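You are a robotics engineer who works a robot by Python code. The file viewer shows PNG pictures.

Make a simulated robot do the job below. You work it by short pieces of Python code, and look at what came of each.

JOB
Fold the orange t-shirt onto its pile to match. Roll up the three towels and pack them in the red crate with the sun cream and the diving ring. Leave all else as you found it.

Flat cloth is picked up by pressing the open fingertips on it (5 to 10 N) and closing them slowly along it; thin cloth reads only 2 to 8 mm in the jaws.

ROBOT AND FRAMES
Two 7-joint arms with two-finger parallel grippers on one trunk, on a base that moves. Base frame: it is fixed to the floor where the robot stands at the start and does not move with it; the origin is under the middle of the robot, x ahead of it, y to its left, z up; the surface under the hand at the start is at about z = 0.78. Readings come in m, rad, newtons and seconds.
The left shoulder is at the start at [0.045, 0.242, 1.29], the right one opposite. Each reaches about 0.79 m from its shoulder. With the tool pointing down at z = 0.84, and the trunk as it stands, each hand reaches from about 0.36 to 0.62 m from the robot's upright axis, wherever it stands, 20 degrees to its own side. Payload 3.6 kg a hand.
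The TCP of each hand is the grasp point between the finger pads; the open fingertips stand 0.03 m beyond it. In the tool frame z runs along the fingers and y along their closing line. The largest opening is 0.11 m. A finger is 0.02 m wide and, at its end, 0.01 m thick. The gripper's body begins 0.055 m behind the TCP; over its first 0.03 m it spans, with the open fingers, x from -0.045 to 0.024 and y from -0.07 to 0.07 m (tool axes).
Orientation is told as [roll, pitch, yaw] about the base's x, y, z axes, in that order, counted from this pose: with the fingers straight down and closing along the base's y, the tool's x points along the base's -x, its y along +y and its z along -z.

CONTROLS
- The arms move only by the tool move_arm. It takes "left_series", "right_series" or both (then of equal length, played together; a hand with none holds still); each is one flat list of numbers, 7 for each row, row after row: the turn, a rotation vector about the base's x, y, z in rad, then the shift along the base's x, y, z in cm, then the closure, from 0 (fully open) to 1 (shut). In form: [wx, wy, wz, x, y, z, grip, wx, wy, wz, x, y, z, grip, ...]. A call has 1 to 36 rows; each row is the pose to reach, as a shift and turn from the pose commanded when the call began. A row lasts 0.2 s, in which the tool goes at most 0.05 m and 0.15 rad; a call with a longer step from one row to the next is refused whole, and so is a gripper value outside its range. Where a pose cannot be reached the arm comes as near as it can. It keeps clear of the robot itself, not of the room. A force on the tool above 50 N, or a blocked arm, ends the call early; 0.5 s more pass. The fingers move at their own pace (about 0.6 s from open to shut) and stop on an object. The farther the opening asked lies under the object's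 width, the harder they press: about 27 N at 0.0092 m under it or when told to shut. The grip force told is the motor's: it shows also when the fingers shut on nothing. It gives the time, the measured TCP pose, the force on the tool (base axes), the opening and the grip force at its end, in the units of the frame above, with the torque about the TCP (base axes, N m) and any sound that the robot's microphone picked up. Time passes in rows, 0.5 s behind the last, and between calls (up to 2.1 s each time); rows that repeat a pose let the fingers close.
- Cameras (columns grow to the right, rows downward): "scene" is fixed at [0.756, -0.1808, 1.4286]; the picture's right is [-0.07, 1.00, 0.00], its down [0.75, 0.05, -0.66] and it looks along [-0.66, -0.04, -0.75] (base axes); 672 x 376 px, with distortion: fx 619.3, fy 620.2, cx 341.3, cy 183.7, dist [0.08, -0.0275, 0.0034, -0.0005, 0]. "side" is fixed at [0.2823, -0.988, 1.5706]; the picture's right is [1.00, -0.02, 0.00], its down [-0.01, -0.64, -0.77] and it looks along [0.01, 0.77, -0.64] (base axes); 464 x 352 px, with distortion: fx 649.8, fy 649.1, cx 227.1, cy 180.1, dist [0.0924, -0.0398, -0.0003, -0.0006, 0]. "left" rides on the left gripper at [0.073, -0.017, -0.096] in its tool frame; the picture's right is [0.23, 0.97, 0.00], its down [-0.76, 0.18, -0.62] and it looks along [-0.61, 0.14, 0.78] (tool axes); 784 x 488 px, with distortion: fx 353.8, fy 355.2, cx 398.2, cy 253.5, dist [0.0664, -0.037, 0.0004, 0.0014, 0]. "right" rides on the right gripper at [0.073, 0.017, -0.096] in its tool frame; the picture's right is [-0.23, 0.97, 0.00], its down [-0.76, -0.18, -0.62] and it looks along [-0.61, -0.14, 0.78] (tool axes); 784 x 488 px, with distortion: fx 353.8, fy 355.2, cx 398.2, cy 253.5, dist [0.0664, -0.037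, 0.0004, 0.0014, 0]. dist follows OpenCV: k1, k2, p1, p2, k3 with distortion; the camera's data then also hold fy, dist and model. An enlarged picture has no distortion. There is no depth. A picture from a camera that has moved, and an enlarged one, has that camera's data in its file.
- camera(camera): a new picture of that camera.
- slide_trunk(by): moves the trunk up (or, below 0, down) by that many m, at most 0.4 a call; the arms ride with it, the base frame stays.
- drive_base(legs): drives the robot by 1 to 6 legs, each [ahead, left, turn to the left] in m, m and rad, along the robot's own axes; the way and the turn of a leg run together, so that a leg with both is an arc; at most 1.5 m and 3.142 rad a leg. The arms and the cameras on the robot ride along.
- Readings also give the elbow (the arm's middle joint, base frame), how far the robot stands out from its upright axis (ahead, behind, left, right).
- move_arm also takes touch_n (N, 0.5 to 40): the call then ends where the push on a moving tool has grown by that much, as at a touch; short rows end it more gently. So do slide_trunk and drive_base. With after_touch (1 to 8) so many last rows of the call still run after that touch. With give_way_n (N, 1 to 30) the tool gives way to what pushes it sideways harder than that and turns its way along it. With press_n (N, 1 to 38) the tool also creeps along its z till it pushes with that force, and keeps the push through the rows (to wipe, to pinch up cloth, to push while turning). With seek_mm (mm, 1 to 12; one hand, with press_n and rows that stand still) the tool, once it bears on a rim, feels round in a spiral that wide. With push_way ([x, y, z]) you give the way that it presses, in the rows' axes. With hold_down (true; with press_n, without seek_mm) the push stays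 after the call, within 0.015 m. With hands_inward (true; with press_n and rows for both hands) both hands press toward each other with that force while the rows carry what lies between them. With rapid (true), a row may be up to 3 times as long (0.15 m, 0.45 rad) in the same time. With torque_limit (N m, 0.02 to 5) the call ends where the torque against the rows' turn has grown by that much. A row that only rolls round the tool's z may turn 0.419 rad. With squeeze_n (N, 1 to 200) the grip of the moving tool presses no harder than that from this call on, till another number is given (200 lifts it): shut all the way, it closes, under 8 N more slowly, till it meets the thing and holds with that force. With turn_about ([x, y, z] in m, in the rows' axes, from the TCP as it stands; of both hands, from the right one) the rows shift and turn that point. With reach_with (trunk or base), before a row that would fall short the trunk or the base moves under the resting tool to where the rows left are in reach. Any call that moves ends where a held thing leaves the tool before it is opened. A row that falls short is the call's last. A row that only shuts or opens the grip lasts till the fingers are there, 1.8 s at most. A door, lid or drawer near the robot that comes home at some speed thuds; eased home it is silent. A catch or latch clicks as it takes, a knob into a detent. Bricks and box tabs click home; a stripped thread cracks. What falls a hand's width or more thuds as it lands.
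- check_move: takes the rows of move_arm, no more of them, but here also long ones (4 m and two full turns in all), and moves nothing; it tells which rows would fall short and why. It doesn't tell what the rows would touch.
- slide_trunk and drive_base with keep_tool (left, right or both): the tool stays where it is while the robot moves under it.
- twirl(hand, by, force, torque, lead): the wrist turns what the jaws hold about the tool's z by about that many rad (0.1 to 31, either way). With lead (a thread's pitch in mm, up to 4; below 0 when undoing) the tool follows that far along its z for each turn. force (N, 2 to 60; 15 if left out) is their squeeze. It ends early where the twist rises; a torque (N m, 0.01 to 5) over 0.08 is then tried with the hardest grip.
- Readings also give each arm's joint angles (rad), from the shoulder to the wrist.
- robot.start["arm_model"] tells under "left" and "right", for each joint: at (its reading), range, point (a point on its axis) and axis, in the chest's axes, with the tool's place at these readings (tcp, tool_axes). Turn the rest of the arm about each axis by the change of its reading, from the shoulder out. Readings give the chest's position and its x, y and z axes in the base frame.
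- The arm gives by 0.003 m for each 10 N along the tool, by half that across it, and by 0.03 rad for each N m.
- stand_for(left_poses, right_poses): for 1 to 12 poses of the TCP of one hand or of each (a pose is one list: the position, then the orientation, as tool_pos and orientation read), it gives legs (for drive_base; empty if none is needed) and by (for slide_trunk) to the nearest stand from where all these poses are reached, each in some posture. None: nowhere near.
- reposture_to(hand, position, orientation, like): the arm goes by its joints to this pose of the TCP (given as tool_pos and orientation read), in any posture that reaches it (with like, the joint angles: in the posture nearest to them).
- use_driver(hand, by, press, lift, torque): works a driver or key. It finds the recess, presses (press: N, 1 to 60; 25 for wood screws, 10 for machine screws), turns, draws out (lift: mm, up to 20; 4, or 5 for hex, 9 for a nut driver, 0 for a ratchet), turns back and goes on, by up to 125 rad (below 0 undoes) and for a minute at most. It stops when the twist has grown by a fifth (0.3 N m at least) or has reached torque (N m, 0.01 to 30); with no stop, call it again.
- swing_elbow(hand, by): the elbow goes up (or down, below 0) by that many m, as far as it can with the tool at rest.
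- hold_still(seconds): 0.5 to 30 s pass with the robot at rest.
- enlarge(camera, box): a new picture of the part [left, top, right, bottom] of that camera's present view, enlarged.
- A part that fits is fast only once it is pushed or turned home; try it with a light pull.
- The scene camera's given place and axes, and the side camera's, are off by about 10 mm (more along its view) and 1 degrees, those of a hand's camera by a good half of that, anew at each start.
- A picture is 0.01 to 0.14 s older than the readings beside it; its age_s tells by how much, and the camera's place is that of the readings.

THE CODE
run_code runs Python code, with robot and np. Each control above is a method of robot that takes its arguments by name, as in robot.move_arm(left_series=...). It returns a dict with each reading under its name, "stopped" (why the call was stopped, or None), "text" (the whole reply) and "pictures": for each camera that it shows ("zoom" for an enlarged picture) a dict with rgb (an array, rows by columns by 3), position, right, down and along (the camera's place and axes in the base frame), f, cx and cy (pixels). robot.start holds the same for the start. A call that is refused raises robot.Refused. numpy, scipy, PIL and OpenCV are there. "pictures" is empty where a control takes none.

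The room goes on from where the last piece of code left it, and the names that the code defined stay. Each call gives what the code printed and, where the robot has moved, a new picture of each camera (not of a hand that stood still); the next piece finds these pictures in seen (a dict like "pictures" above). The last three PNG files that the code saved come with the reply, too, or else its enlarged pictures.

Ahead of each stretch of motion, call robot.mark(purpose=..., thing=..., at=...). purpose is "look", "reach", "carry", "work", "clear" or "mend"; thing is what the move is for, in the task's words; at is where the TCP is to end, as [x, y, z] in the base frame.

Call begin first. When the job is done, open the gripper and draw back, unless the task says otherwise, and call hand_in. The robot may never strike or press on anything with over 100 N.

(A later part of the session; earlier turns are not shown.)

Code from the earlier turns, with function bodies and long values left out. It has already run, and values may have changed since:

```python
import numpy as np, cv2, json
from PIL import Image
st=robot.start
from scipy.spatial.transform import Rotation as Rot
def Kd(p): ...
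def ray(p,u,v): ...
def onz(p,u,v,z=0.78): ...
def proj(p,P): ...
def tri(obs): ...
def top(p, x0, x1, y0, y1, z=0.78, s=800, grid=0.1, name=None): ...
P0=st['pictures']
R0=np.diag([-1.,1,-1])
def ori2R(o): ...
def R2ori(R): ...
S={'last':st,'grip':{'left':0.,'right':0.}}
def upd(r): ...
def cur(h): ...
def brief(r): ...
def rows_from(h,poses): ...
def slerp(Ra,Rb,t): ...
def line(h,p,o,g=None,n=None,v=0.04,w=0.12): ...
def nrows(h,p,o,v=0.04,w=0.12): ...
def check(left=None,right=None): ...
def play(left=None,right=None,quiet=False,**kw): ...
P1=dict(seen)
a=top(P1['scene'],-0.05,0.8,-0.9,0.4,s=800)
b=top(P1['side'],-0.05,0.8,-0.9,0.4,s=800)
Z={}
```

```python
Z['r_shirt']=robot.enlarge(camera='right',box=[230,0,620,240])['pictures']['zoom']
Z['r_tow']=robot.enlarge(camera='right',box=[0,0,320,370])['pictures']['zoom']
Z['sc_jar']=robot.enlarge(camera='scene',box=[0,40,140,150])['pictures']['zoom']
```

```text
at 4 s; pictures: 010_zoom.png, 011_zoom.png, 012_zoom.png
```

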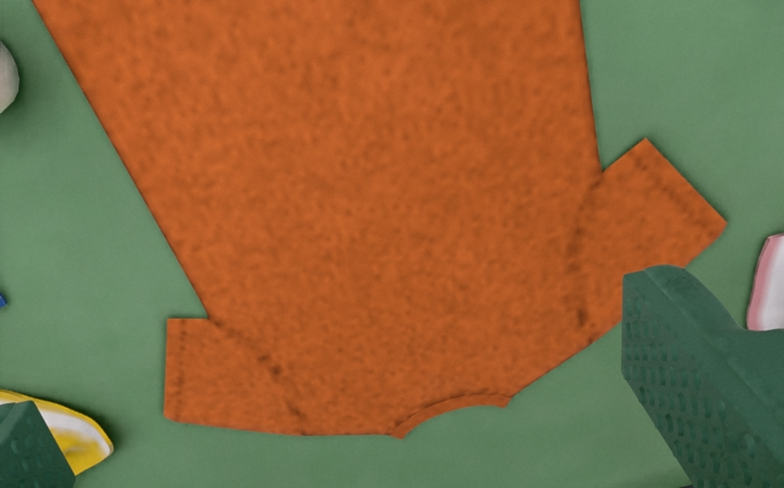

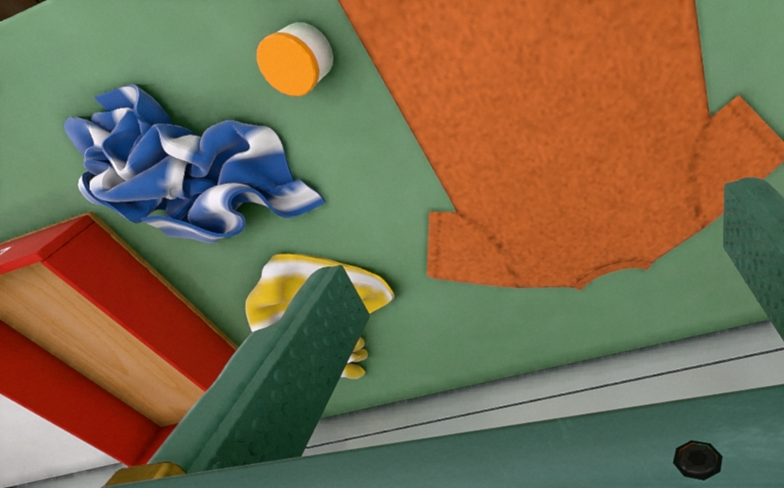

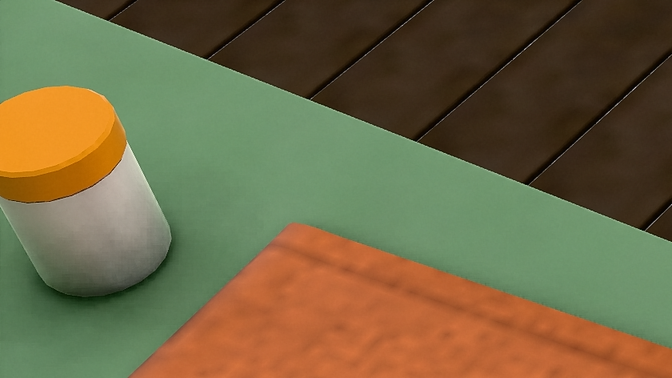

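```python
from scipy.optimize import least_squares
CAL={k:np.zeros(6) for k in ['scene','side','left','right']}
def fix(p,cam,cal=None):
    c=(cal or CAL)[cam]; q=dict(p)
    R=np.array([p['right'],p['down'],p['along']],float)
    U,_,Vt=np.linalg.svd(R);R=U@Vt
    R2=Rot.from_rotvec(c[:3]).as_matrix()@R
    q['right'],q['down'],q['along']=R2
    q['position']=np.array(p['position'])+R.T@c[3:]
    return q
OBS={
 'hemL':(True,[('scene',P1['scene'],297,177),('side',P1['side'],178.5,277)]),
 'slLlow':(True,[('right',Z['r_shirt'],646,138),('right',P0['right'],498,192),('side',P1['side'],356.5,302.5),('scene',P1['scene'],209,367),('left',P0['left'],12,138)]),
 'slLup':(True,[('right',Z['r_shirt'],726,221),('side',P1['side'],428,292),('left',P0['left'],74,241),('right',P0['right'],527,290)]),
 'pitL':(True,[('right',Z['r_shirt'],601,172),('right',P0['right'],451,201),('side',P1['side'],360,325.5),('scene',P1['scene'],175,367)]),
 'eye':(False,[('side',Z['side_pile'],297,200),('left',Z['left_pile'],420,105),('left',P0['left'],275,290),('right',P1['right'],765,9)]),
 'tcorner':(True,[('left',P0['left'],621,194),('side',P1['side'],275,96)]),
 'pink':(False,[('left',Z['left_pile'],135,26),('right',P1['right'],603,162),('side',P1['side'],449,281)]),
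 'colR':(False,[('scene',Z['scene_pile'],175,214),('left',P0['left'],298,160)]),
 'colL':(False,[('scene',Z['scene_pile'],471,271),('left',P0['left'],404,198),('side',Z['side_pile'],42,99)]),
 'band1':(False,[('left',P0['left'],701,296),('side',P1['side'],314,53),('left',P1['left'],547,113)]),
 'band2':(False,[('side',P1['side'],436,81),('left',P1['left'],417,191)]),
 'band3':(False,[('side',P1['side'],355,5),('left',P1['left'],599,210),('left',P0['left'],770,383)]),
}
def bundle(OBS,zt=0.78,zsig=0.004):
    cams=list(CAL);names=list(OBS)
    X0=[tri([(p,u,v) for c,p,u,v in OBS[n][1]])[0] for n in names]
    def res(x):
        cal={c:x[6*i:6*i+6] for i,c in enumerate(cams)};z=x[24];X=x[25:].reshape(-1,3);out=[]
        for n,P in zip(names,X):
            for c,p,u,v in OBS[n][1]:
                q=fix(p,c,cal);d=np.linalg.norm(P-q['position'])
                out+=list((proj(q,P)-[u,v])/q['f']*d/0.002)
            if OBS[n][0]: out.append((P[2]-z)/0.002)
        for c in cams:
            sr,stt=(0.012,0.008) if c in('scene','side') else (0.007,0.004)
            out+=list(cal[c][:3]/sr)+list(cal[c][3:]/stt)
        out.append((z-zt)/zsig)
        return np.array(out)
    s=least_squares(res,np.r_[np.zeros(24),zt,np.ravel(X0)],loss='soft_l1')
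    for i,c in enumerate(cams): CAL[c]=s.x[6*i:6*i+6]; print(c,CAL[c].round(4))
    print('z',s.x[24])
    X=dict(zip(names,s.x[25:].reshape(-1,3)))
    for n in names: print(n,X[n].round(4),[ (c,(proj(fix(p,c),X[n])-[u,v]).round(1).tolist()) for c,p,u,v in OBS[n][1]])
    return X
X=bundle(OBS)
q=fix(Z['r_shirt'],'right')
SH={n:onz(q,*uv,z=0.782) for n,uv in dict(slLlow=(646,138),slLup=(726,221),pitL=(601,172),colL=(508,407),colR=(403,438),slRup=(165,418),slRlow=(167,318),pitR=(209,319)).items()}
SH['hemL']=onz(fix(P1['scene'],'scene'),297,177,0.782);SH['hemR']=onz(fix(Z['sc_jar'],'scene'),297,222,0.782)
for k,v in SH.items(): print(k,v.round(4))
q=fix(P1['scene'],'scene')
e1=onz(q,0,36);e2=onz(q,671,292);print(e1,e2,np.degrees(np.arctan2(*(e2-e1)[:2])))
```

```text
scene [ 0.0083  0.0064 -0.0054 -0.0039  0.0046  0.0109]
side [ 0.0044  0.0101 -0.0115 -0.007  -0.0009 -0.0038]
left [-0.0028  0.0025  0.0075  0.0036 -0.0033 -0.0138]
right [-0.0011  0.0005  0.0089 -0.0011  0.0028  0.0037]
z 0.780190062070887
hemL [ 0.198  -0.2878  0.7805] [('scene', [-0.0, 0.4]), ('side', [-0.3, -0.0])]
slLlow [ 0.4727 -0.35    0.7808] [('right', [-0.1, -0.1]), ('right', [0.2, 1.1]), ('side', [-0.6, 1.1]), ('scene', [0.9, 0.2]), ('left', [-0.1, 0.2])]
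slLup [ 0.5873 -0.3283  0.7803] [('right', [-0.1, 3.7]), ('side', [-0.3, -0.6]), ('left', [0.5, -2.3]), ('right', [0.1, 0.7])]
pitL [ 0.4729 -0.3887  0.779 ] [('right', [0.8, -1.4]), ('right', [-2.1, 0.9]), ('side', [0.5, -0.5]), ('scene', [-0.5, -0.6])]
eye [ 0.5809 -0.0991  0.8189] [('side', [-1.2, -7.6]), ('left', [2.2, -0.1]), ('left', [-0.2, 1.6]), ('right', [-1.5, 0.1])]
tcorner [0.3939 0.2397 0.7801] [('left', [-0.0, -0.2]), ('side', [0.1, -0.1])]
pink [ 0.6277 -0.3101  0.7782] [('left', [-1.8, -0.2]), ('right', [6.7, -42.5]), ('side', [1.4, 1.8])]
colR [ 0.4178 -0.0845  0.8089] [('scene', [0.6, 0.2]), ('left', [-0.2, -0.1])]
colL [0.4339 0.0187 0.8083] [('scene', [-2.1, 0.3]), ('left', [0.7, 0.5]), ('side', [-0.3, -0.1])]
band1 [0.503  0.4285 0.7789] [('left', [-0.0, 0.0]), ('side', [-0.1, 0.0]), ('left', [-0.0, 0.0])]
band2 [0.7623 0.2875 0.7768] [('side', [-0.2, 0.2]), ('left', [-0.1, 0.3])]
band3 [0.6457 0.6831 0.7792] [('side', [0.2, 0.1]), ('left', [-0.5, 0.1]), ('left', [0.5, -0.3])]
slLlow [ 0.4723 -0.3501  0.782 ]
slLup [ 0.5829 -0.3273  0.782 ]
pitL [ 0.472  -0.3898  0.782 ]
colL [ 0.6244 -0.5764  0.782 ]
colR [ 0.5822 -0.6844  0.782 ]
slRup [ 0.3908 -0.8545  0.782 ]
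slRlow [ 0.3174 -0.7611  0.782 ]
pitR [ 0.3447 -0.7325  0.782 ]
hemL [ 0.1985 -0.2876  0.782 ]
hemR [ 0.0722 -0.6245  0.782 ]
[-0.08800887 -0.81840849  0.78      ] [0.34627699 0.16405401 0.78      ] 23.847254834262394
at 4 s; pictures: none, as the robot has not moved
```

```python
ims=[top(fix(p,c),0.36,0.74,-0.2,0.16,z=0.812,s=1500,grid=0.05) for p,c in [(Z['side_pile'],'side'),(Z['left_pile'],'left'),(P0['left'],'left'),(P1['scene'],'scene')]]
Image.fromarray(np.vstack([np.hstack(ims[:2]),np.hstack(ims[2:])])).save('t1.png')
Z['side_pile2']=robot.enlarge(camera='side',box=[370,170,450,225])['pictures']['zoom']
Image.fromarray(Z['side_pile2']['rgb']).resize((928,704),Image.LANCZOS).save('t2.png')
Z['side_pile3']=robot.enlarge(camera='side',box=[292,160,372,220])['pictures']['zoom']
Image.fromarray(Z['side_pile3']['rgb']).resize((928,704),Image.LANCZOS).save('t3.png')
```

```text
at 4 s; pictures: t1.png, t2.png, t3.png
```

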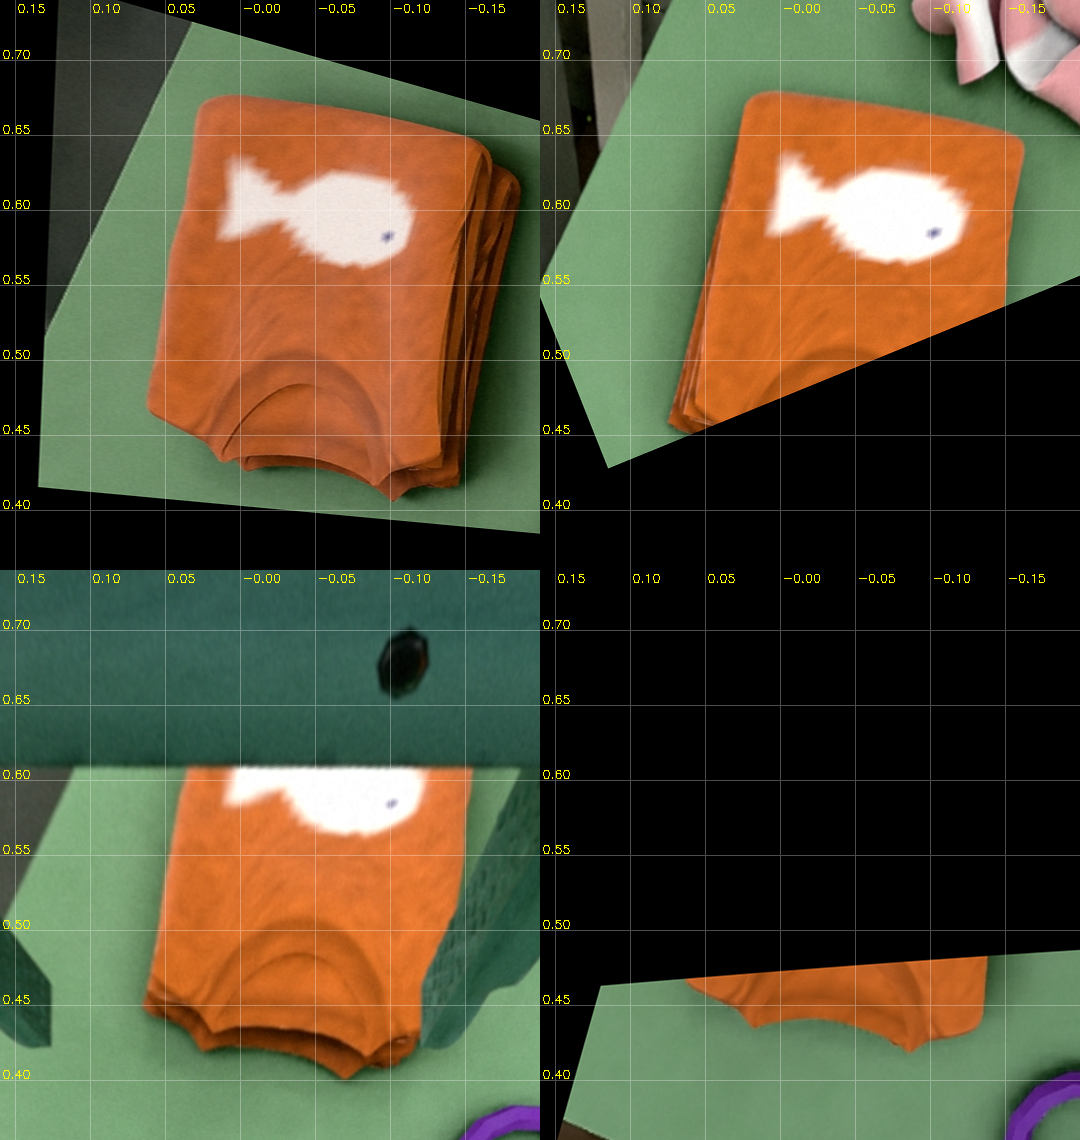

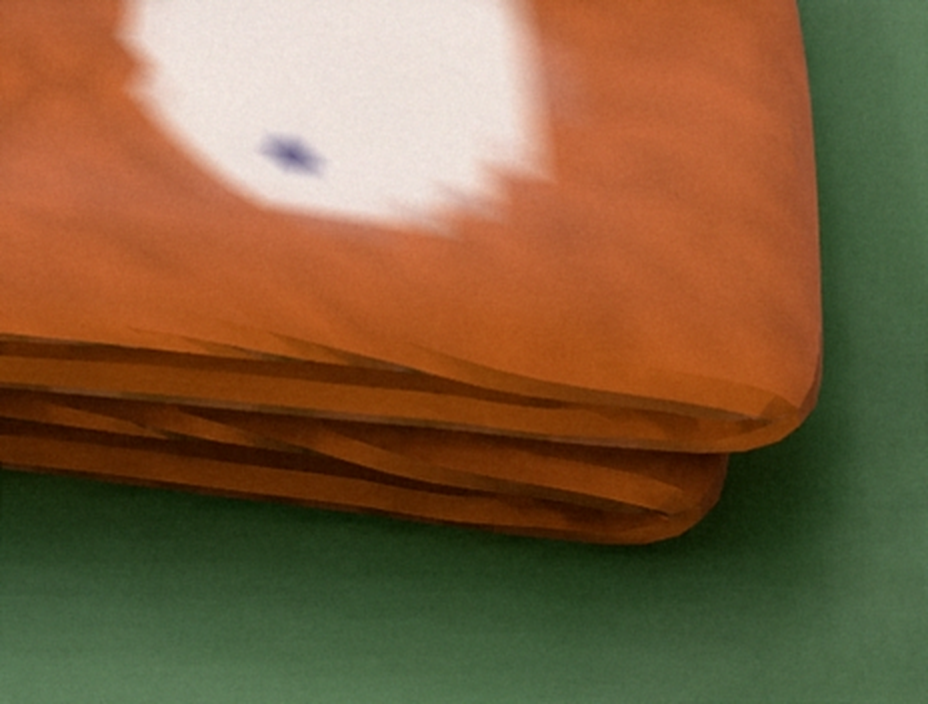

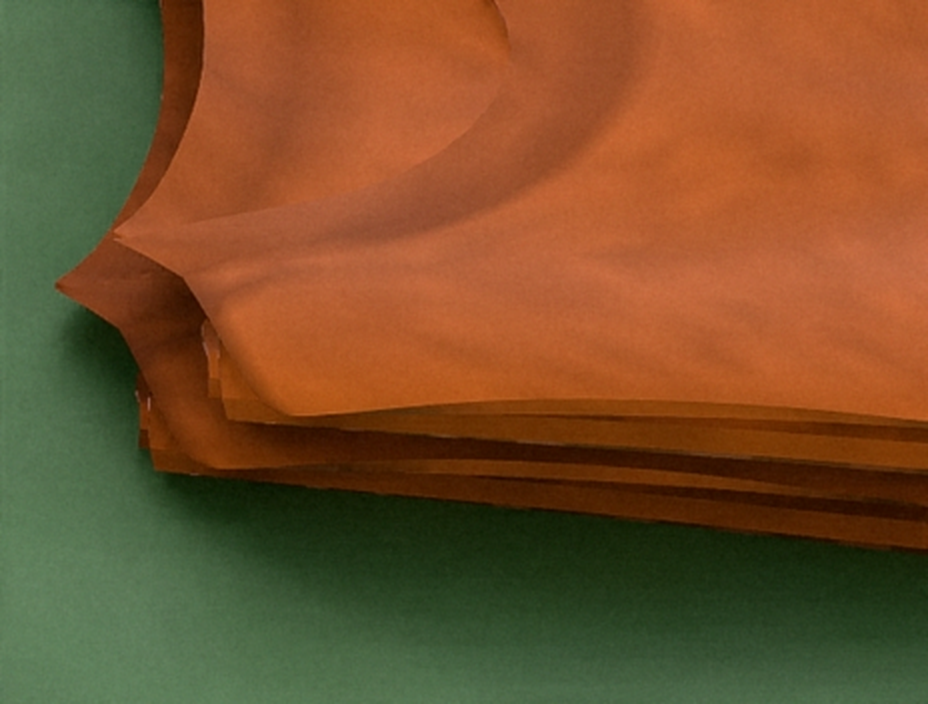

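```python
class Fr:
    def __init__(s,o,th): s.o=np.array(o,float);s.th=th;s.e=np.array([np.cos(th),np.sin(th)]);s.n=np.array([-np.sin(th),np.cos(th)])
    def w(s,a,b,z=0.78): return np.r_[s.o+a*s.e+b*s.n,z]
    def l(s,P): d=np.array(P)[:2]-s.o; return np.array([d@s.e,d@s.n])
hc=(SH['hemL']+SH['hemR'])[:2]/2; cc=(SH['colL']+SH['colR'])[:2]/2
FS=Fr(hc,np.arctan2(*(cc-hc)[::-1])); FT=Fr([0,0],np.radians(-24.0))
print(np.degrees(FS.th),FS.o)
for k,v in SH.items(): print(k,FS.l(v).round(3),FT.l(v).round(3))
def pose(F,a,b,z,yaw=0,roll=0,pitch=0): return [float(x) for x in list(F.w(a,b,z))+[roll,pitch,F.th+yaw]]
def ask(L,Rr):
    kw={}
    if L: kw['left_poses']=L
    if Rr: kw['right_poses']=Rr
    r=robot.stand_for(**kw); print({k:v for k,v in r.items() if k not in('pictures',)}); return r
z=0.81
ask([pose(FS,.36,.25,z),pose(FS,.36,.1,z+.13),pose(FS,.36,-.055,z)],[pose(FS,.025,.17,z),pose(FS,.025,.1,z+.06),pose(FS,.025,.025,z)])
ask([pose(FS,.025,-.17,z),pose(FS,.025,-.1,z+.06),pose(FS,.025,-.025,z)],[pose(FS,.36,-.25,z),pose(FS,.36,-.1,z+.13),pose(FS,.36,.055,z)])
ask([pose(FS,.46,.08,z,yaw=-1.57),pose(FS,.03,.08,z,yaw=-1.57)],[pose(FS,.46,-.08,z,yaw=1.57),pose(FS,.03,-.08,z,yaw=1.57)])
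```

```text
-20.433689141294973 [ 0.13532558 -0.45604694]
slLlow [0.279 0.217] [ 0.574 -0.128]
slLup [0.374 0.277] [ 0.666 -0.062]
pitL [0.292 0.18 ] [ 0.59  -0.164]
colL [0.5   0.058] [ 0.805 -0.273]
colR [ 0.498 -0.058] [ 0.81  -0.388]
slRup [ 0.379 -0.284] [ 0.705 -0.622]
slRlow [ 0.277 -0.222] [ 0.6   -0.566]
pitR [ 0.293 -0.186] [ 0.613 -0.529]
hemL [0.   0.18] [ 0.298 -0.182]
hemR [-0.   -0.18] [ 0.32  -0.541]
{'stopped': None, 'text': 'legs: [[0.15, -0.075, 0.0], [0.0, 0.0, -1.571]]\nby: -0.1', 'legs': [[0.15, -0.075, 0.0], [0.0, 0.0, -1.571]], 'by': -0.1}
{'stopped': None, 'text': 'legs: [[-0.225, -0.6, 0.0], [0.0, 0.0, 0.524]]\nby: -0.2', 'legs': [[-0.225, -0.6, 0.0], [0.0, 0.0, 0.524]], 'by': -0.2}
{'stopped': None, 'text': 'legs: None\nby: None', 'legs': None, 'by': None}
at 4 s; pictures: scene, side
```

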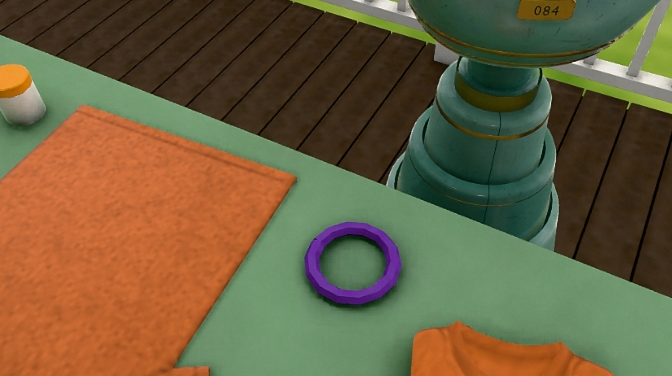

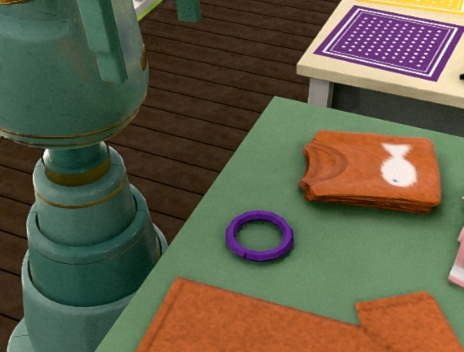

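```python
AM=st['arm_model']
def rodr(a,t):
    K=np.array([[0,-a[2],a[1]],[a[2],0,-a[0]],[-a[1],a[0],0]]);return np.eye(3)+np.sin(t)*K+(1-np.cos(t))*K@K
_AM={h:dict(at=np.array(AM[h]['at']),pt=np.array(AM[h]['point']),ax=np.array(AM[h]['axis'])/np.linalg.norm(AM[h]['axis'],axis=1)[:,None],tcp=np.array(AM[h]['tcp']),R=np.array(AM[h]['tool_axes']).T,rng=np.array(AM[h]['range'])) for h in AM}
def fkc(h,q):
    m=_AM[h];R=np.eye(3);t=np.zeros(3);pts=[];axs=[]
    for i in range(7):
        pts.append(R@m['pt'][i]+t);axs.append(R@m['ax'][i])
        Ri=rodr(m['ax'][i],q[i]-m['at'][i]);ti=m['pt'][i]-Ri@m['pt'][i]
        t=R@ti+t;R=R@Ri
    return R@m['tcp']+t,R@m['R'],np.array(pts),np.array(axs)
def chest(r=None):
    r=r or S['last'];return np.array(r['chest position']),np.array(r['chest axes']).T
for h in ['left','right']:
    c,C=chest();p,R,pts,_=fkc(h,S['last'][h+'_joint angles']);print(h,S['last'][h+'_joint angles'],(c+C@p).round(4),R2ori(C@R).round(3),(c+pts@C.T).round(3))
for x in [0.6,0.65,0.7,0.75,0.8,0.85,0.9]:
    print(x,end=' ');check(left=[(np.array([x,0.12,0.81]),ori2R([0,0,0]),0)])
```

```text
left [2.208, 0.586, -1.504, 1.944, 2.698, -2.147, 2.283] [0.3795 0.1203 1.3173] [-0.004 -0.2    0.147] [[0.045 0.174 1.29 ]
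 [0.045 0.242 1.29 ]
 [0.111 0.294 1.332]
 [0.277 0.39  1.44 ]
 [0.314 0.307 1.471]
 [0.342 0.115 1.504]
 [0.353 0.117 1.45 ]]
right [1.96, -0.129, 1.011, 2.119, 0.143, 2.416, 0.574] [ 0.2197 -0.4694  1.3155] [ 0.005 -0.099 -0.501] [[ 0.045 -0.173  1.29 ]
 [ 0.045 -0.241  1.29 ]
 [ 0.133 -0.229  1.319]
 [ 0.337 -0.226  1.403]
 [ 0.309 -0.308  1.446]
 [ 0.203 -0.461  1.505]
 [ 0.208 -0.464  1.45 ]]
0.6 left hand would fall short: row 1 (row 1: the arm is stretched; short by 0.042 m and 0.017 rad; the last pose is in reach with the trunk moved by -0.15 m; with reach_with the robot looks for a place from which the rows are in reach)
0.65 left hand would fall short: row 1 (row 1: the arm is stretched; short by 0.095 m and 0.035 rad; the last pose is in reach with the trunk moved by -0.25 m; with reach_with the robot looks for a place from which the rows are in reach)
0.7 left hand would fall short: row 1 (row 1: the arm is stretched; short by 0.148 m and 0.052 rad; the last pose is in reach with the trunk moved by -0.3 m; with reach_with the robot looks for a place from which the rows are in reach)
0.75 left hand would fall short: row 1 (row 1: the arm is stretched; short by 0.199 m and 0.07 rad; the last pose is in reach with the trunk moved by -0.35 m; with reach_with the robot looks for a place from which the rows are in reach)
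0.8 left hand would fall short: row 1 (row 1: the arm is stretched; short by 0.248 m and 0.087 rad; no clear posture reaches the last pose from here; it does with the base 0.1 m ahead and 0.0 to the left and the trunk moved by -0.3; with reach_with the robot looks for a place from which the rows are in reach)
0.85 left hand would fall short: row 1 (row 1: the arm is stretched; short by 0.298 m and 0.105 rad; no clear posture reaches the last pose from here; it does with the base 0.2 m ahead and 0.0 to the left and the trunk moved by -0.3; with reach_with the robot looks for a place from which the rows are in reach)
0.9 left hand would fall short: row 1 (row 1: the arm is stretched; short by 0.347 m and 0.122 rad; no clear posture reaches the last pose from here; it does with the base 0.2 m ahead and 0.0 to the left and the trunk moved by -0.3; with reach_with the robot looks for a place from which the rows are in reach)
at 4 s; pictures: scene, side
```

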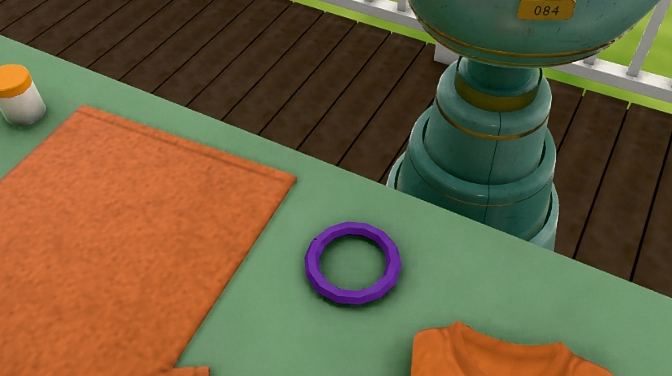

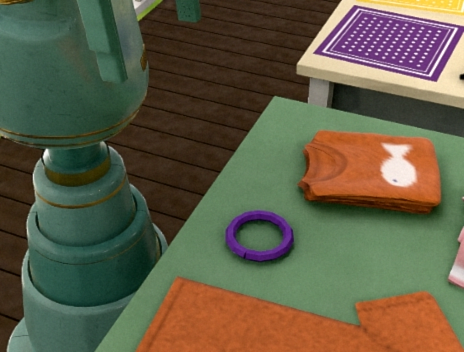

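```python
import re
def need(x,y,z,o=[0,0,0],h='left'):
    r=robot.check_move(**{h+'_series':rows_from(h,[(np.array([x,y,z]),ori2R(o),0)])});t=r['text']
    if 'every row' in t: return 0
    if 'does with the base' in t: return None
    m=re.search(r'trunk moved by (-?[\d.]+)',t)
    return float(m.group(1)) if m else t[-200:]
for z in [0.81,0.6]:
    print(z,[(round(float(x),2),need(x,0.242,z)) for x in np.arange(0.5,0.84,0.015)])
```

```text
0.81 [(0.5, 0), (0.52, 0), (0.53, 0), (0.55, 0), (0.56, 0), (0.58, 0), (0.59, -0.1), (0.61, -0.15), (0.62, -0.15), (0.64, -0.2), (0.65, -0.2), (0.67, -0.25), (0.68, -0.25), (0.7, -0.3), (0.71, -0.3), (0.73, -0.35), (0.74, -0.4), (0.76, -0.3), (0.77, -0.35), (0.79, -0.4), (0.8, None), (0.82, None), (0.83, None)]
0.6 [(0.5, -0.15), (0.52, -0.15), (0.53, -0.2), (0.55, -0.2), (0.56, -0.2), (0.58, -0.2), (0.59, -0.25), (0.61, -0.25), (0.62, -0.25), (0.64, -0.3), (0.65, -0.3), (0.67, -0.3), (0.68, -0.35), (0.7, -0.35), (0.71, -0.35), (0.73, -0.4), (0.74, -0.4), (0.76, -0.35), (0.77, -0.4), (0.79, -0.4), (0.8, None), (0.82, None), (0.83, None)]
at 4 s; pictures: scene, side
```

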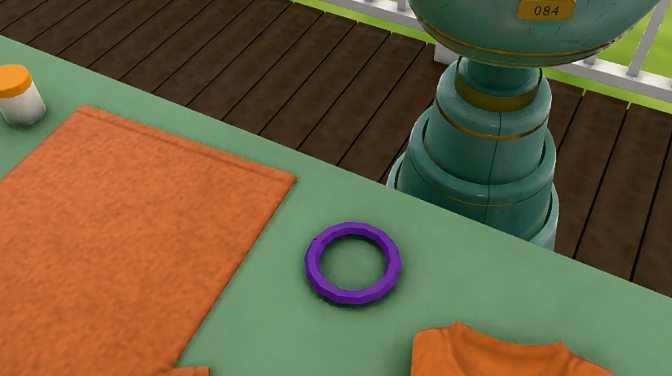

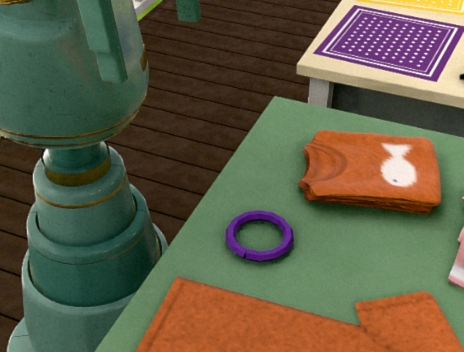

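```python
robot.mark(purpose="reach",thing="the orange t-shirt",at=[0.22,-0.47,1.12])
r=upd(robot.slide_trunk(by=-0.2));brief(r)
```

```text
t 6.6 stopped: None
  left [0.3786, 0.1201, 1.1211] [-0.003, -0.202, 0.149] F [-0.6, -0.1, -0.5] open 0.1101 g 0.0 elb [0.2708, 0.396, 1.3062]
  right [0.2185, -0.47, 1.1187] [0.003, -0.103, -0.501] F [0.0, 0.1, -0.3] open 0.1101 g 0.0 elb [0.394, -0.2651, 1.2132]
  base [-0.003, 0.0038, 0.001] chest [0.0882, 0.0002, 1.095] [0.9695, 0.0, -0.2453] trunk [-0.205, 0.558]
at 7 s; pictures: scene, right, left, side
```

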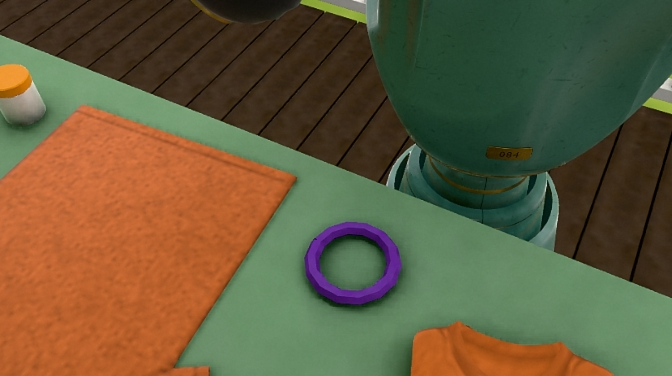

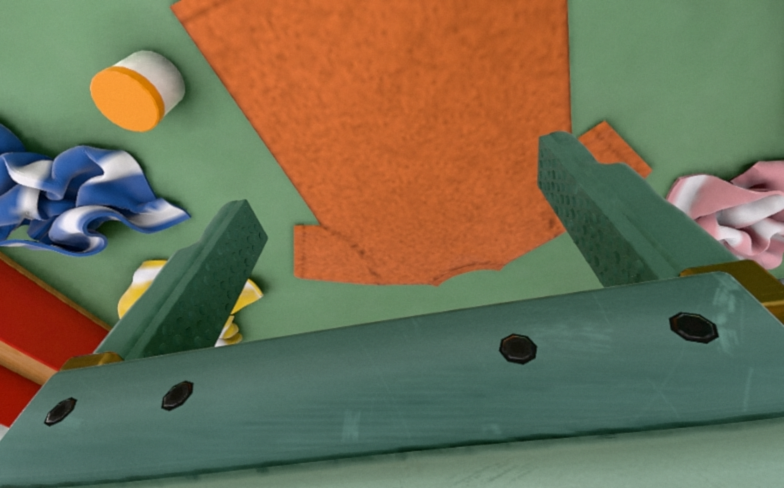

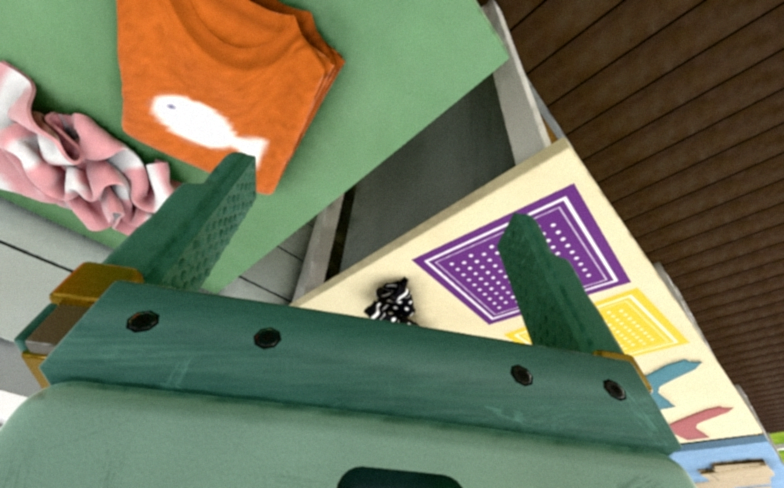

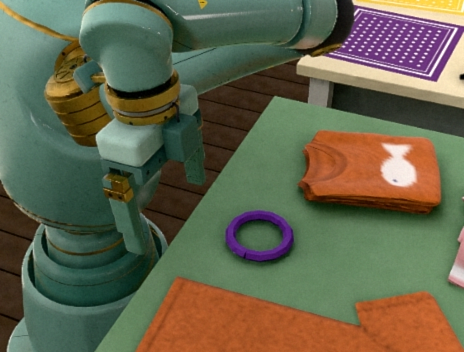

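```python
P2=dict(seen)
def Rz(t): return Rot.from_euler('z',t).as_matrix()
def virt(poses,stand):
    # stand=(u,v,heading rel. table)
    bx,by,bh=S['last']['robot x, y, heading']; o=FT.w(stand[0],stand[1],0); Rr=Rz(bh-(FT.th+stand[2]))
    return [(Rr@(np.array(p)-o)+[bx,by,0],Rr@R,g) for p,R,g in poses]
def vcheck(stand,left=None,right=None,show=True):
    kw={}
    if left: kw['left_series']=rows_from('left',virt(left,stand))
    if right: kw['right_series']=rows_from('right',virt(right,stand))
    t=robot.check_move(**kw)['text']
    if show: print(np.round(stand,2),re.sub(r'; with reach_with[^)]*','',t)[:420])
    return 'every row' in t
def Q(F,a,b,z,yaw=0,roll=0,pitch=0,g=0): return (F.w(a,b,z),ori2R([roll,pitch,F.th+yaw]),g)
def sidefold(a,b0,b1,h,n=8,tilt=0.0,z0=0.81,z1=0.818,yaw=0,g=1):
    out=[]
    for t in np.arange(1,n+1)/n:
        s=(1-np.cos(np.pi*t))/2*0.5+t*0.5
        out.append(Q(FS,a,b0+(b1-b0)*s,z0+(z1-z0)*t+h*np.sin(np.pi*t),yaw=yaw,roll=np.sign(b0-b1)*tilt*t*np.cos(yaw),g=g))
    return out
L=[Q(FS,.36,.255,.9),Q(FS,.36,.255,.81)]+sidefold(.36,.255,-.06,.12,tilt=0.4)
Rr=[Q(FS,.025,.17,.9),Q(FS,.025,.17,.81)]+sidefold(.025,.17,.025,.055,tilt=0.4)
for stand in [(0,0,-1.0),(0,-0.08,-0.85),(0,-0.15,-0.7),(0,-0.15,-0.5),(0,-0.22,-0.5),(-0.03,-0.3,-0.3),(-0.02,-0.36,0.0)]:
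    vcheck(stand,L,Rr)
Z['jar2']=robot.enlarge(camera='right',box=[60,20,220,150])['pictures']['zoom']
print(tri([(fix(P2['right'],'right'),127,98),(fix(P1['right'],'right'),202,42),(fix(Z['sc_jar'],'scene'),48,131)]))
```

```text
[ 0.  0. -1.] left hand would fall short: row 9, 10 (row 9: the arm is stretched; short by 0.04 m and 0.035 rad; the last pose is in reach with the trunk moved by -0.15 m)
right hand would fall short: row 1, 2, 3, 4, 5, 6, 7, 8, 9, 10 (row 1: joint 2, 4 at its end (1 is at the shoulder); short by 0.567 m and 1.292 rad; another posture of the arm reaches the last pose)
[ 0.   -0.08 -0.85] left hand would fall short: row 9, 10 (row 9: the arm is stretched; short by 0.006 m and 0.0 rad; the last pose is in reach with the trunk moved by -0.2 m)
right hand would fall short: row 1, 2, 3, 4, 5, 6, 7, 8, 9, 10 (row 1: joint 2, 4 at its end (1 is at the shoulder); short by 0.571 m and 1.187 rad; another posture of the arm reaches the last pose)
[ 0.   -0.15 -0.7 ] left hand would fall short: row 10 (row 10: the arm is stretched; short by 0.035 m and 0.035 rad; the last pose is in reach with the trunk moved by -0.15 m)
right hand would fall short: row 1, 2, 3, 4, 5, 6, 7, 8, 9, 10 (row 1: joint 4 at its end (1 is at the shoulder); short by 0.578 m and 1.065 rad; another posture of the arm reaches the last pose)
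[ 0.   -0.15 -0.5 ] left hand would fall short: row 8, 9, 10 (row 8: the arm is stretched; short by 0.008 m and 0.017 rad; the last pose is in reach with the trunk moved by -0.2 m)
right hand would fall short: row 1, 2, 3, 4, 5, 6, 7, 8, 9, 10 (row 1: joint 2, 4 at its end (1 is at the shoulder); short by 0.524 m and 0.873 rad; another posture of the arm reaches the last pose)
[ 0.   -0.22 -0.5 ] left hand would fall short: row 10 (row 10: the arm is stretched; short by 0.041 m and 0.035 rad; the last pose is in reach with the trunk moved by -0.15 m)
right hand would fall short: row 1, 2, 3, 4, 5, 6, 7, 8, 9, 10 (row 1: joint 4 at its end (1 is at the shoulder); short by 0.582 m and 0.89 rad; another posture of the arm reaches the last pose)
[-0.03 -0.3  -0.3 ] left hand would fall short: row 9, 10 (row 9: the arm is stretched; short by 0.044 m and 0.035 rad; the last pose is in reach with the trunk moved by -0.1 m)
right hand would fall short: row 1, 2, 3, 4, 5, 6, 7, 8, 9, 10 (row 1: joint 2, 4 at its end (1 is at the shoulder); short by 0.606 m and 0.733 rad; another posture of the arm reaches the last pose)
[-0.02 -0.36  0.  ] left hand would fall short: row 7, 8, 9, 10 (row 7: the arm is stretched; short by 0.032 m and 0.017 rad; no clear posture reaches the last pose from here; it does with the base 0.1 m ahead and 0.0 to the left and the trunk moved by -0.15)
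right hand would fall short: row 1, 2, 3, 4, 5, 6, 7, 8, 9, 10 (row 1: joint 2, 4 at its end (1 is at the shoulder); short by 0.568 m and 0.471 rad; another posture of the arm reac
(array([ 0.09190969, -0.70137743,  0.84563062]), [0.0009, 0.0002, 0.0008])
at 7 s; pictures: scene, side, 083_zoom.png
```

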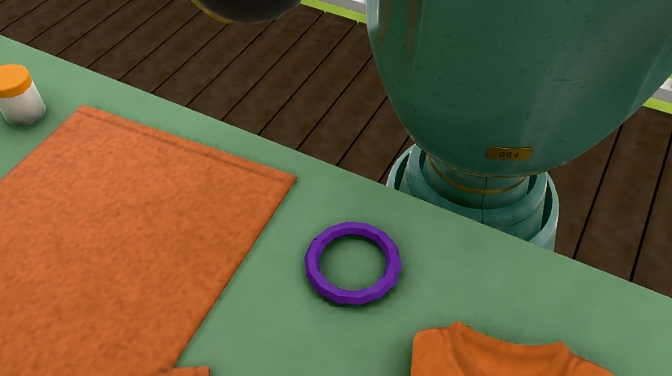

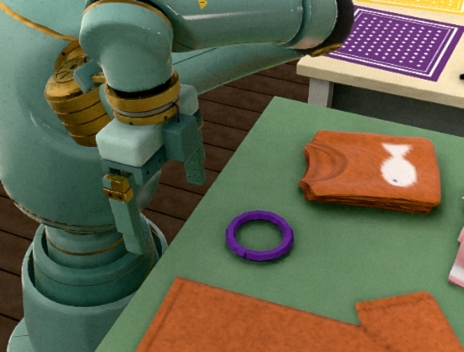

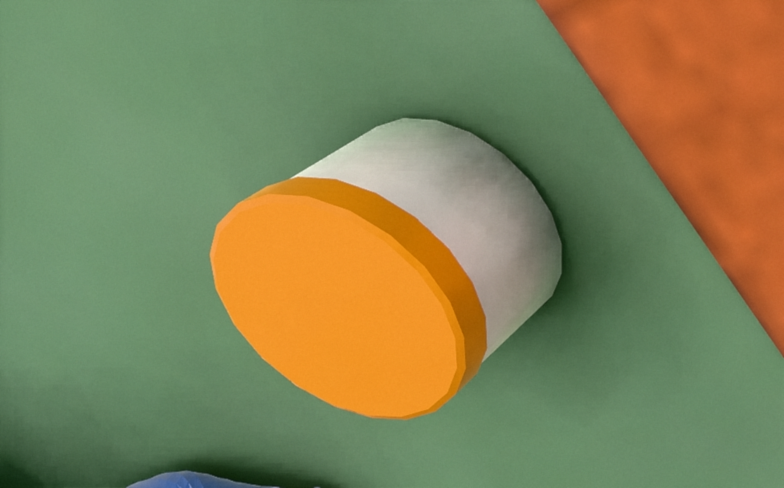

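```python
def ik(h,p,R,q0,it=60,cen=0.0):
    m=_AM[h];lo,hi=m['rng'].T;lo=lo+0.03;hi=hi-0.03;q=np.clip(np.array(q0,float),lo,hi);mid=(lo+hi)/2;half=(hi-lo)/2
    for k in range(it):
        pp,RR,pts,axs=fkc(h,q)
        e=np.r_[p-pp,0.2*cv2.Rodrigues(R@RR.T)[0].ravel()]
        if np.linalg.norm(e)<3e-4 and (cen==0 or k>6): return q,0.
        J=np.vstack([np.cross(axs,pp-pts).T,0.2*axs.T])
        n=np.linalg.norm(e); es=e*min(1,0.1/max(n,1e-9))
        W=np.ones(7)
        for _ in range(3):
            Jw=J*W;Ji=Jw.T@np.linalg.inv(Jw@Jw.T+1e-4*np.eye(6));dq=Ji@es
            if cen and k<it-12:
                g=-((q-mid)/half)**5*cen*W;dq=dq+g-Ji@(Jw@g)
            bad=((q+dq<lo)&(dq<0))|((q+dq>hi)&(dq>0))
            if not (bad&(W>0)).any(): break
            W[bad]=0
        q=np.clip(q+dq*min(1,0.5/max(np.abs(dq).max(),1e-9)),lo,hi)
    pp,RR,_,_=fkc(h,q);return q,float(np.linalg.norm(np.r_[p-pp,0.2*cv2.Rodrigues(R@RR.T)[0].ravel()]))
def chest_at(stand,by=None):
    # chest pose for a stand (u,v,heading rel. table); by: trunk travel from the start height
    if by is None:
        c,C=chest();bx,byy,bh=S['last']['robot x, y, heading'];c=Rz(-bh)@(c-[bx,byy,0]);C=Rz(-bh)@C
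    else:
        pit=np.interp(-by,[0,0.1,0.2,0.3,0.4],[0.0706,0.14,0.2478,0.38,0.5]);c=np.array([0.003+0.36*np.sin(pit),-0.0037,1.2943+by]);C=Rot.from_euler('y',pit).as_matrix()
    Rr=Rz(FT.th+stand[2]);return FT.w(stand[0],stand[1],0)+Rr@c,Rr@C
def clear_(h,q):
    p,R,pts,_=fkc(h,q);t=np.linspace(0,1,6)[:,None]
    P=np.vstack([pts[2]+(pts[3]-pts[2])*(0.5+t/2),pts[3]+(pts[5]-pts[3])*t,pts[5]+(p-pts[5])*t,[p+R@[0.073,0,-0.096]]])
    z=np.clip(P[:,2],-0.24,-0.06);return float((np.linalg.norm(P-np.c_[0*z,0*z,z],axis=1)-0.16-0.04).min())
def marg(h,q):
    lo,hi=_AM[h]['rng'].T;return float(min((q-lo).min(),(hi-q).min()))
rng=np.random.default_rng(0)
def sols(h,pose,cC,n=25):
    c,C=cC;p=C.T@(pose[0]-c);R=C.T@pose[1];lo,hi=_AM[h]['rng'].T;out=[]
    for i in range(n):
        q,e=ik(h,p,R,rng.uniform(lo,hi)*0.8,cen=0.3)
        if e<1e-3 and not any(np.abs(q-o).max()<0.4 for o in out): out.append(q)
    return sorted(out,key=lambda q:-min(marg(h,q),clear_(h,q)*8))
def track(h,poses,cC,q0):
    c,C=cC;q=np.array(q0);out=[]
    for ps in poses:
        q,e=ik(h,C.T@(ps[0]-c),C.T@ps[1],q,it=25,cen=0.15);out.append((q,e))
    return out
def show(h,q,cC): 
    c,C=cC;el=c+C@fkc(h,q)[2][3];print('   ',h,np.round(q,2),'marg %.2f clear %.3f elbow z %.2f'%(marg(h,q),clear_(h,q),el[2]))
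import time;t0=time.time()
for stand in [(0,0,-1.0),(0,-0.08,-0.85),(-0.02,-0.36,0)]:
    cC=chest_at(stand);print(stand)
    for q in sols('right',Rr[1],cC)[:5]: show('right',q,cC)
print(time.time()-t0)
```

```text
(0, 0, -1.0)
    right [ 1.38 -0.33 -1.52  1.5   1.88 -2.14  1.46] marg 0.07 clear 0.061 elbow z 0.97
    right [ 1.67 -0.35 -1.74  1.5   1.97 -1.74  1.33] marg 0.06 clear 0.069 elbow z 1.04
    right [ 1.78 -0.37 -1.82  1.49 -2.06  1.59 -2.8 ] marg 0.03 clear 0.069 elbow z 1.07
(0, -0.08, -0.85)
    right [ 1.39 -0.36 -1.58  1.58  1.9  -2.12  1.73] marg 0.05 clear 0.033 elbow z 0.97
    right [ 1.59 -0.37 -1.71  1.58 -2.37  1.84 -2.67] marg 0.03 clear 0.033 elbow z 1.02
(-0.02, -0.36, 0)
    right [ 1.46 -0.33 -1.57  1.47  1.9  -2.02  2.39] marg 0.08 clear 0.065 elbow z 0.99
    right [ 1.68 -0.34 -1.75  1.47 -2.21  1.72 -1.89] marg 0.06 clear 0.070 elbow z 1.04
0.7756774425506592
at 7 s; pictures: none, as the robot has not moved
```

```python
QN=np.array([1.3,0.3,-1.5,1.7,1.9,-2.0,2.2]);QN2=np.array([1.6,0.3,-1.75,1.6,-2.2,1.7,-1.9])
def score(h,poses,cC,seeds=(QN,QN2)):
    c,C=cC;sh=c+C@_AM[h]['pt'][1]
    for ps in poses:
        if np.linalg.norm(ps[0]-0.19*ps[1][:,2]-sh)>0.598: return -9,None
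    best=(-9,None)
    for s in seeds:
        q,e=ik(h,C.T@(poses[0][0]-c),C.T@poses[0][1],s,cen=0.3)
        if e>1e-3: continue
        tr=[(q,e)]+track(h,poses[1:],cC,q)
        if max(e for _,e in tr)>1e-3: continue
        sc=min(min(marg(h,q),clear_(h,q)*6,((c+C@fkc(h,q)[2][3])[2]-0.86)*6) for q,_ in tr)
        if sc>best[0]: best=(sc,q)
    return best
def search(Ls,Rs,us,vs,hs,bys=(None,),n=8):
    res=[]
    for by in bys:
      for u in us:
        for v in vs:
            for hh in hs:
                cC=chest_at((u,v,hh),by)
                a=score('left',Ls,cC) if Ls else (9,None)
                if a[0]<0: continue
                b=score('right',Rs,cC) if Rs else (9,None)
                if b[0]<0: continue
                res.append((min(a[0],b[0]),(u,v,hh),by,a,b))
    res.sort(key=lambda x:-x[0])
    for s in res[:n]: print(round(s[0],2),np.round(s[1],2),s[2],'L',round(s[3][0],2),None if s[3][1] is None else s[3][1].round(1),'R',round(s[4][0],2),None if s[4][1] is None else s[4][1].round(1))
    return res
far=[Q(FS,.36,.255,.81)]+sidefold(.36,.255,-.06,.12,n=2,tilt=0.25)
near=[Q(FS,.025,.17,.81)]+sidefold(.025,.17,.025,.055,n=2,tilt=0.25)
t0=time.time()
r1=search(far,near,[0.03,0,-0.03],np.arange(-0.3,0.31,0.06),np.arange(-1.6,0.1,0.15))
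print()
r2=search(near,far,[0.03,0,-0.03],np.arange(-0.6,0.0,0.06),np.arange(-0.1,1.4,0.15));print(time.time()-t0)
```

```text
8.382792234420776
at 7 s; pictures: none, as the robot has not moved
```

```python
print(np.round([FT.l(p[0]) for p in far],3),np.round([FT.l(p[0]) for p in near],3))
def smap(h,poses,u,vs,hs,by=None):
    print(h,'u',u,'by',by,'cols heading',np.round(hs,2))
    for v in vs: print('%5.2f'%v,' '.join('%5.2f'%score(h,poses,chest_at((u,v,hh),by))[0] for hh in hs))
hs=np.arange(-1.8,0.3,0.2);vs=np.arange(-0.42,0.31,0.08)
smap('left',far,0.02,vs,hs);smap('right',near,0.02,vs,hs)
```

```text
[[ 0.653 -0.085]
 [ 0.662 -0.242]
 [ 0.672 -0.399]] [[ 0.323 -0.19 ]
 [ 0.328 -0.263]
 [ 0.333 -0.335]]
left u 0.02 by None cols heading [-1.8 -1.6 -1.4 -1.2 -1.  -0.8 -0.6 -0.4 -0.2 -0.   0.2]
-0.42 -9.00 -9.00  0.20  0.05  0.24  0.52  0.53  0.53  0.59 -9.00 -9.00
-0.34 -9.00  0.32  0.09  0.10  0.34  0.55  0.47  0.53 -9.00 -9.00 -9.00
-0.26 -9.00  0.18  0.03  0.21  0.41  0.44  0.49  0.41 -9.00 -9.00 -9.00
-0.18  0.29  0.09  0.12  0.29  0.40  0.47  0.51 -9.00 -9.00 -9.00 -9.00
-0.10  0.22  0.10  0.20  0.43  0.46 -9.00 -9.00 -9.00 -9.00 -9.00 -9.00
-0.02 -9.00  0.15  0.34  0.44 -9.00 -9.00 -9.00 -9.00 -9.00 -9.00 -9.00
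 0.06  0.15  0.28 -9.00 -9.00 -9.00 -9.00 -9.00 -9.00 -9.00 -9.00 -9.00
 0.14 -9.00 -9.00 -9.00 -9.00 -9.00 -9.00 -9.00 -9.00 -9.00 -9.00 -9.00
 0.22 -9.00 -9.00 -9.00 -9.00 -9.00 -9.00 -9.00 -9.00 -9.00 -9.00 -9.00
 0.30 -9.00 -9.00 -9.00 -9.00 -9.00 -9.00 -9.00 -9.00 -9.00 -9.00 -9.00
right u 0.02 by None cols heading [-1.8 -1.6 -1.4 -1.2 -1.  -0.8 -0.6 -0.4 -0.2 -0.   0.2]
-0.42 -9.00 -9.00 -9.00 -9.00 -9.00 -9.00 -9.00 -9.00 -9.00 -9.00 -0.02
-0.34 -9.00 -9.00 -9.00 -9.00 -9.00 -9.00 -9.00 -9.00 -9.00 -0.10 -0.12
-0.26 -9.00 -9.00 -9.00 -9.00 -9.00 -9.00 -9.00 -9.00 -0.15 -0.16 -9.00
-0.18 -9.00 -9.00 -9.00 -9.00 -9.00 -9.00 -0.04 -0.08 -0.10 -9.00 -9.00
-0.10 -9.00 -9.00 -9.00 -9.00 -9.00  0.04  0.01 -0.00  0.00 -9.00 -9.00
-0.02 -9.00 -9.00 -9.00 -9.00  0.07  0.24  0.23  0.24  0.04 -9.00 -9.00
 0.06 -9.00 -9.00 -9.00 -9.00  0.25  0.50  0.47  0.26  0.07 -9.00 -9.00
 0.14 -9.00 -9.00 -9.00 -9.00  0.38  0.66  0.49  0.28  0.10 -9.00 -9.00
 0.22 -9.00 -9.00 -9.00 -9.00 -9.00  0.69  0.59  0.38  0.21  0.10  0.06
 0.30 -9.00 -9.00 -9.00 -9.00 -9.00 -9.00  0.66  0.55  0.40  0.31  0.30
at 7 s; pictures: none, as the robot has not moved
```

```python
def sidefold(a,b0,b1,h,n=8,tilt=0.0,pitch=0.0,z0=0.81,z1=0.818,yaw=0,g=1,a1=None):
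    out=[];a1=a if a1 is None else a1
    for t in np.arange(1,n+1)/n:
        s=(1-np.cos(np.pi*t))/2*0.5+t*0.5
        R=Rz(FS.th)@Rot.from_euler('y',pitch*t).as_matrix()@Rot.from_euler('x',np.sign(b0-b1)*tilt*t).as_matrix()@Rz(yaw)@R0
        tip=FS.w(a+(a1-a)*s,b0+(b1-b0)*s,z0-0.03+(z1-z0)*t+h*np.sin(np.pi*t))
        out.append((tip-0.03*R[:,2],R,g))
    return out
far=[Q(FS,.36,.255,.81)]+sidefold(.36,.255,-.06,.12,n=2,tilt=0.15,pitch=-0.45)
near=[Q(FS,.03,.17,.81)]+sidefold(.03,.17,.025,.055,n=2,tilt=0.25)
r1=search(far,near,[0.03,0.01,-0.01],np.arange(-0.1,0.25,0.04),np.arange(-1.3,-0.4,0.1),bys=(None,-0.25))
print()
r1=search(far,near,[0.03,0.01,-0.01],np.arange(-0.1,0.25,0.04),np.arange(-1.3,-0.4,0.1),bys=(None,))
```

```text
0.24 [ 0.03  0.06 -1.  ] -0.25 L 0.54 [ 1.9  1.5 -1.7  1.9 -2.2  1.8 -2.2] R 0.24 [ 1.7 -0.2 -1.5  1.7  2.1 -2.   1.5]
0.23 [ 0.01  0.02 -0.9 ] -0.25 L 0.56 [ 1.5  1.4 -1.3  1.9  2.1 -1.8  2. ] R 0.23 [ 1.7 -0.2 -1.6  1.7  2.1 -2.   1.6]
0.22 [ 0.03 -0.02 -0.8 ] None L 0.39 [ 1.4  1.3 -1.3  1.8  1.9 -1.7  1.9] R 0.22 [ 1.5 -0.1 -1.6  1.8  1.9 -2.   1.7]
0.21 [-0.01 -0.02 -0.8 ] -0.25 L 0.51 [ 1.6  1.3 -1.3  1.8  2.1 -1.9  1.9] R 0.21 [ 1.7 -0.2 -1.6  1.7  2.1 -2.   1.7]
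0.19 [ 0.01  0.06 -1.  ] -0.25 L 0.43 [ 1.9  1.5 -1.7  1.9 -2.1  1.8 -2.2] R 0.19 [ 1.7 -0.2 -1.5  1.6  2.1 -2.1  1.4]
0.19 [ 0.03  0.02 -0.9 ] -0.25 L 0.57 [ 1.9  1.4 -1.7  1.9 -2.2  1.8 -2.2] R 0.19 [ 1.7 -0.1 -1.6  1.8  2.1 -2.   1.7]
0.19 [ 0.03 -0.02 -0.9 ] None L 0.55 [ 1.3  1.4 -1.3  1.9  1.9 -1.6  1.9] R 0.19 [ 1.5 -0.2 -1.6  1.7  1.9 -2.   1.6]
0.18 [ 0.03  0.02 -1.  ] None L 0.52 [ 1.3  1.5 -1.3  1.9  1.9 -1.6  1.9] R 0.18 [ 1.5 -0.2 -1.6  1.6  1.9 -2.   1.5]

0.22 [ 0.03 -0.02 -0.8 ] None L 0.39 [ 1.4  1.3 -1.3  1.8  1.9 -1.7  1.9] R 0.22 [ 1.5 -0.1 -1.6  1.8  1.9 -2.   1.7]
0.19 [ 0.03 -0.02 -0.9 ] None L 0.55 [ 1.3  1.4 -1.3  1.9  1.9 -1.6  1.9] R 0.19 [ 1.5 -0.2 -1.6  1.7  1.9 -2.   1.6]
0.18 [ 0.03  0.02 -1.  ] None L 0.52 [ 1.3  1.5 -1.3  1.9  1.9 -1.6  1.9] R 0.18 [ 1.5 -0.2 -1.6  1.6  1.9 -2.   1.5]
0.16 [ 0.01 -0.06 -0.8 ] None L 0.62 [ 1.3  1.4 -1.3  1.8  1.9 -1.7  1.8] R 0.16 [ 1.5 -0.2 -1.6  1.7  1.9 -2.   1.7]
0.15 [ 0.01 -0.02 -0.9 ] None L 0.63 [ 1.3  1.4 -1.3  1.8  1.9 -1.6  1.8] R 0.15 [ 1.5 -0.2 -1.6  1.6  1.9 -2.   1.6]
0.14 [ 0.03  0.06 -1.1 ] None L 0.51 [ 1.3  1.6 -1.3  1.9  1.9 -1.6  1.9] R 0.14 [ 1.5 -0.3 -1.6  1.5  1.9 -2.   1.3]
0.13 [ 0.01  0.02 -1.  ] None L 0.53 [ 1.3  1.5 -1.3  1.8  1.9 -1.6  1.9] R 0.13 [ 1.5 -0.3 -1.6  1.5  1.9 -2.   1.4]
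0.12 [-0.01 -0.1  -0.7 ] None L 0.55 [ 1.3  1.3 -1.3  1.7  2.  -1.7  1.7] R 0.12 [ 1.5 -0.3 -1.6  1.6  1.9 -2.   1.8]
at 7 s; pictures: none, as the robot has not moved
```

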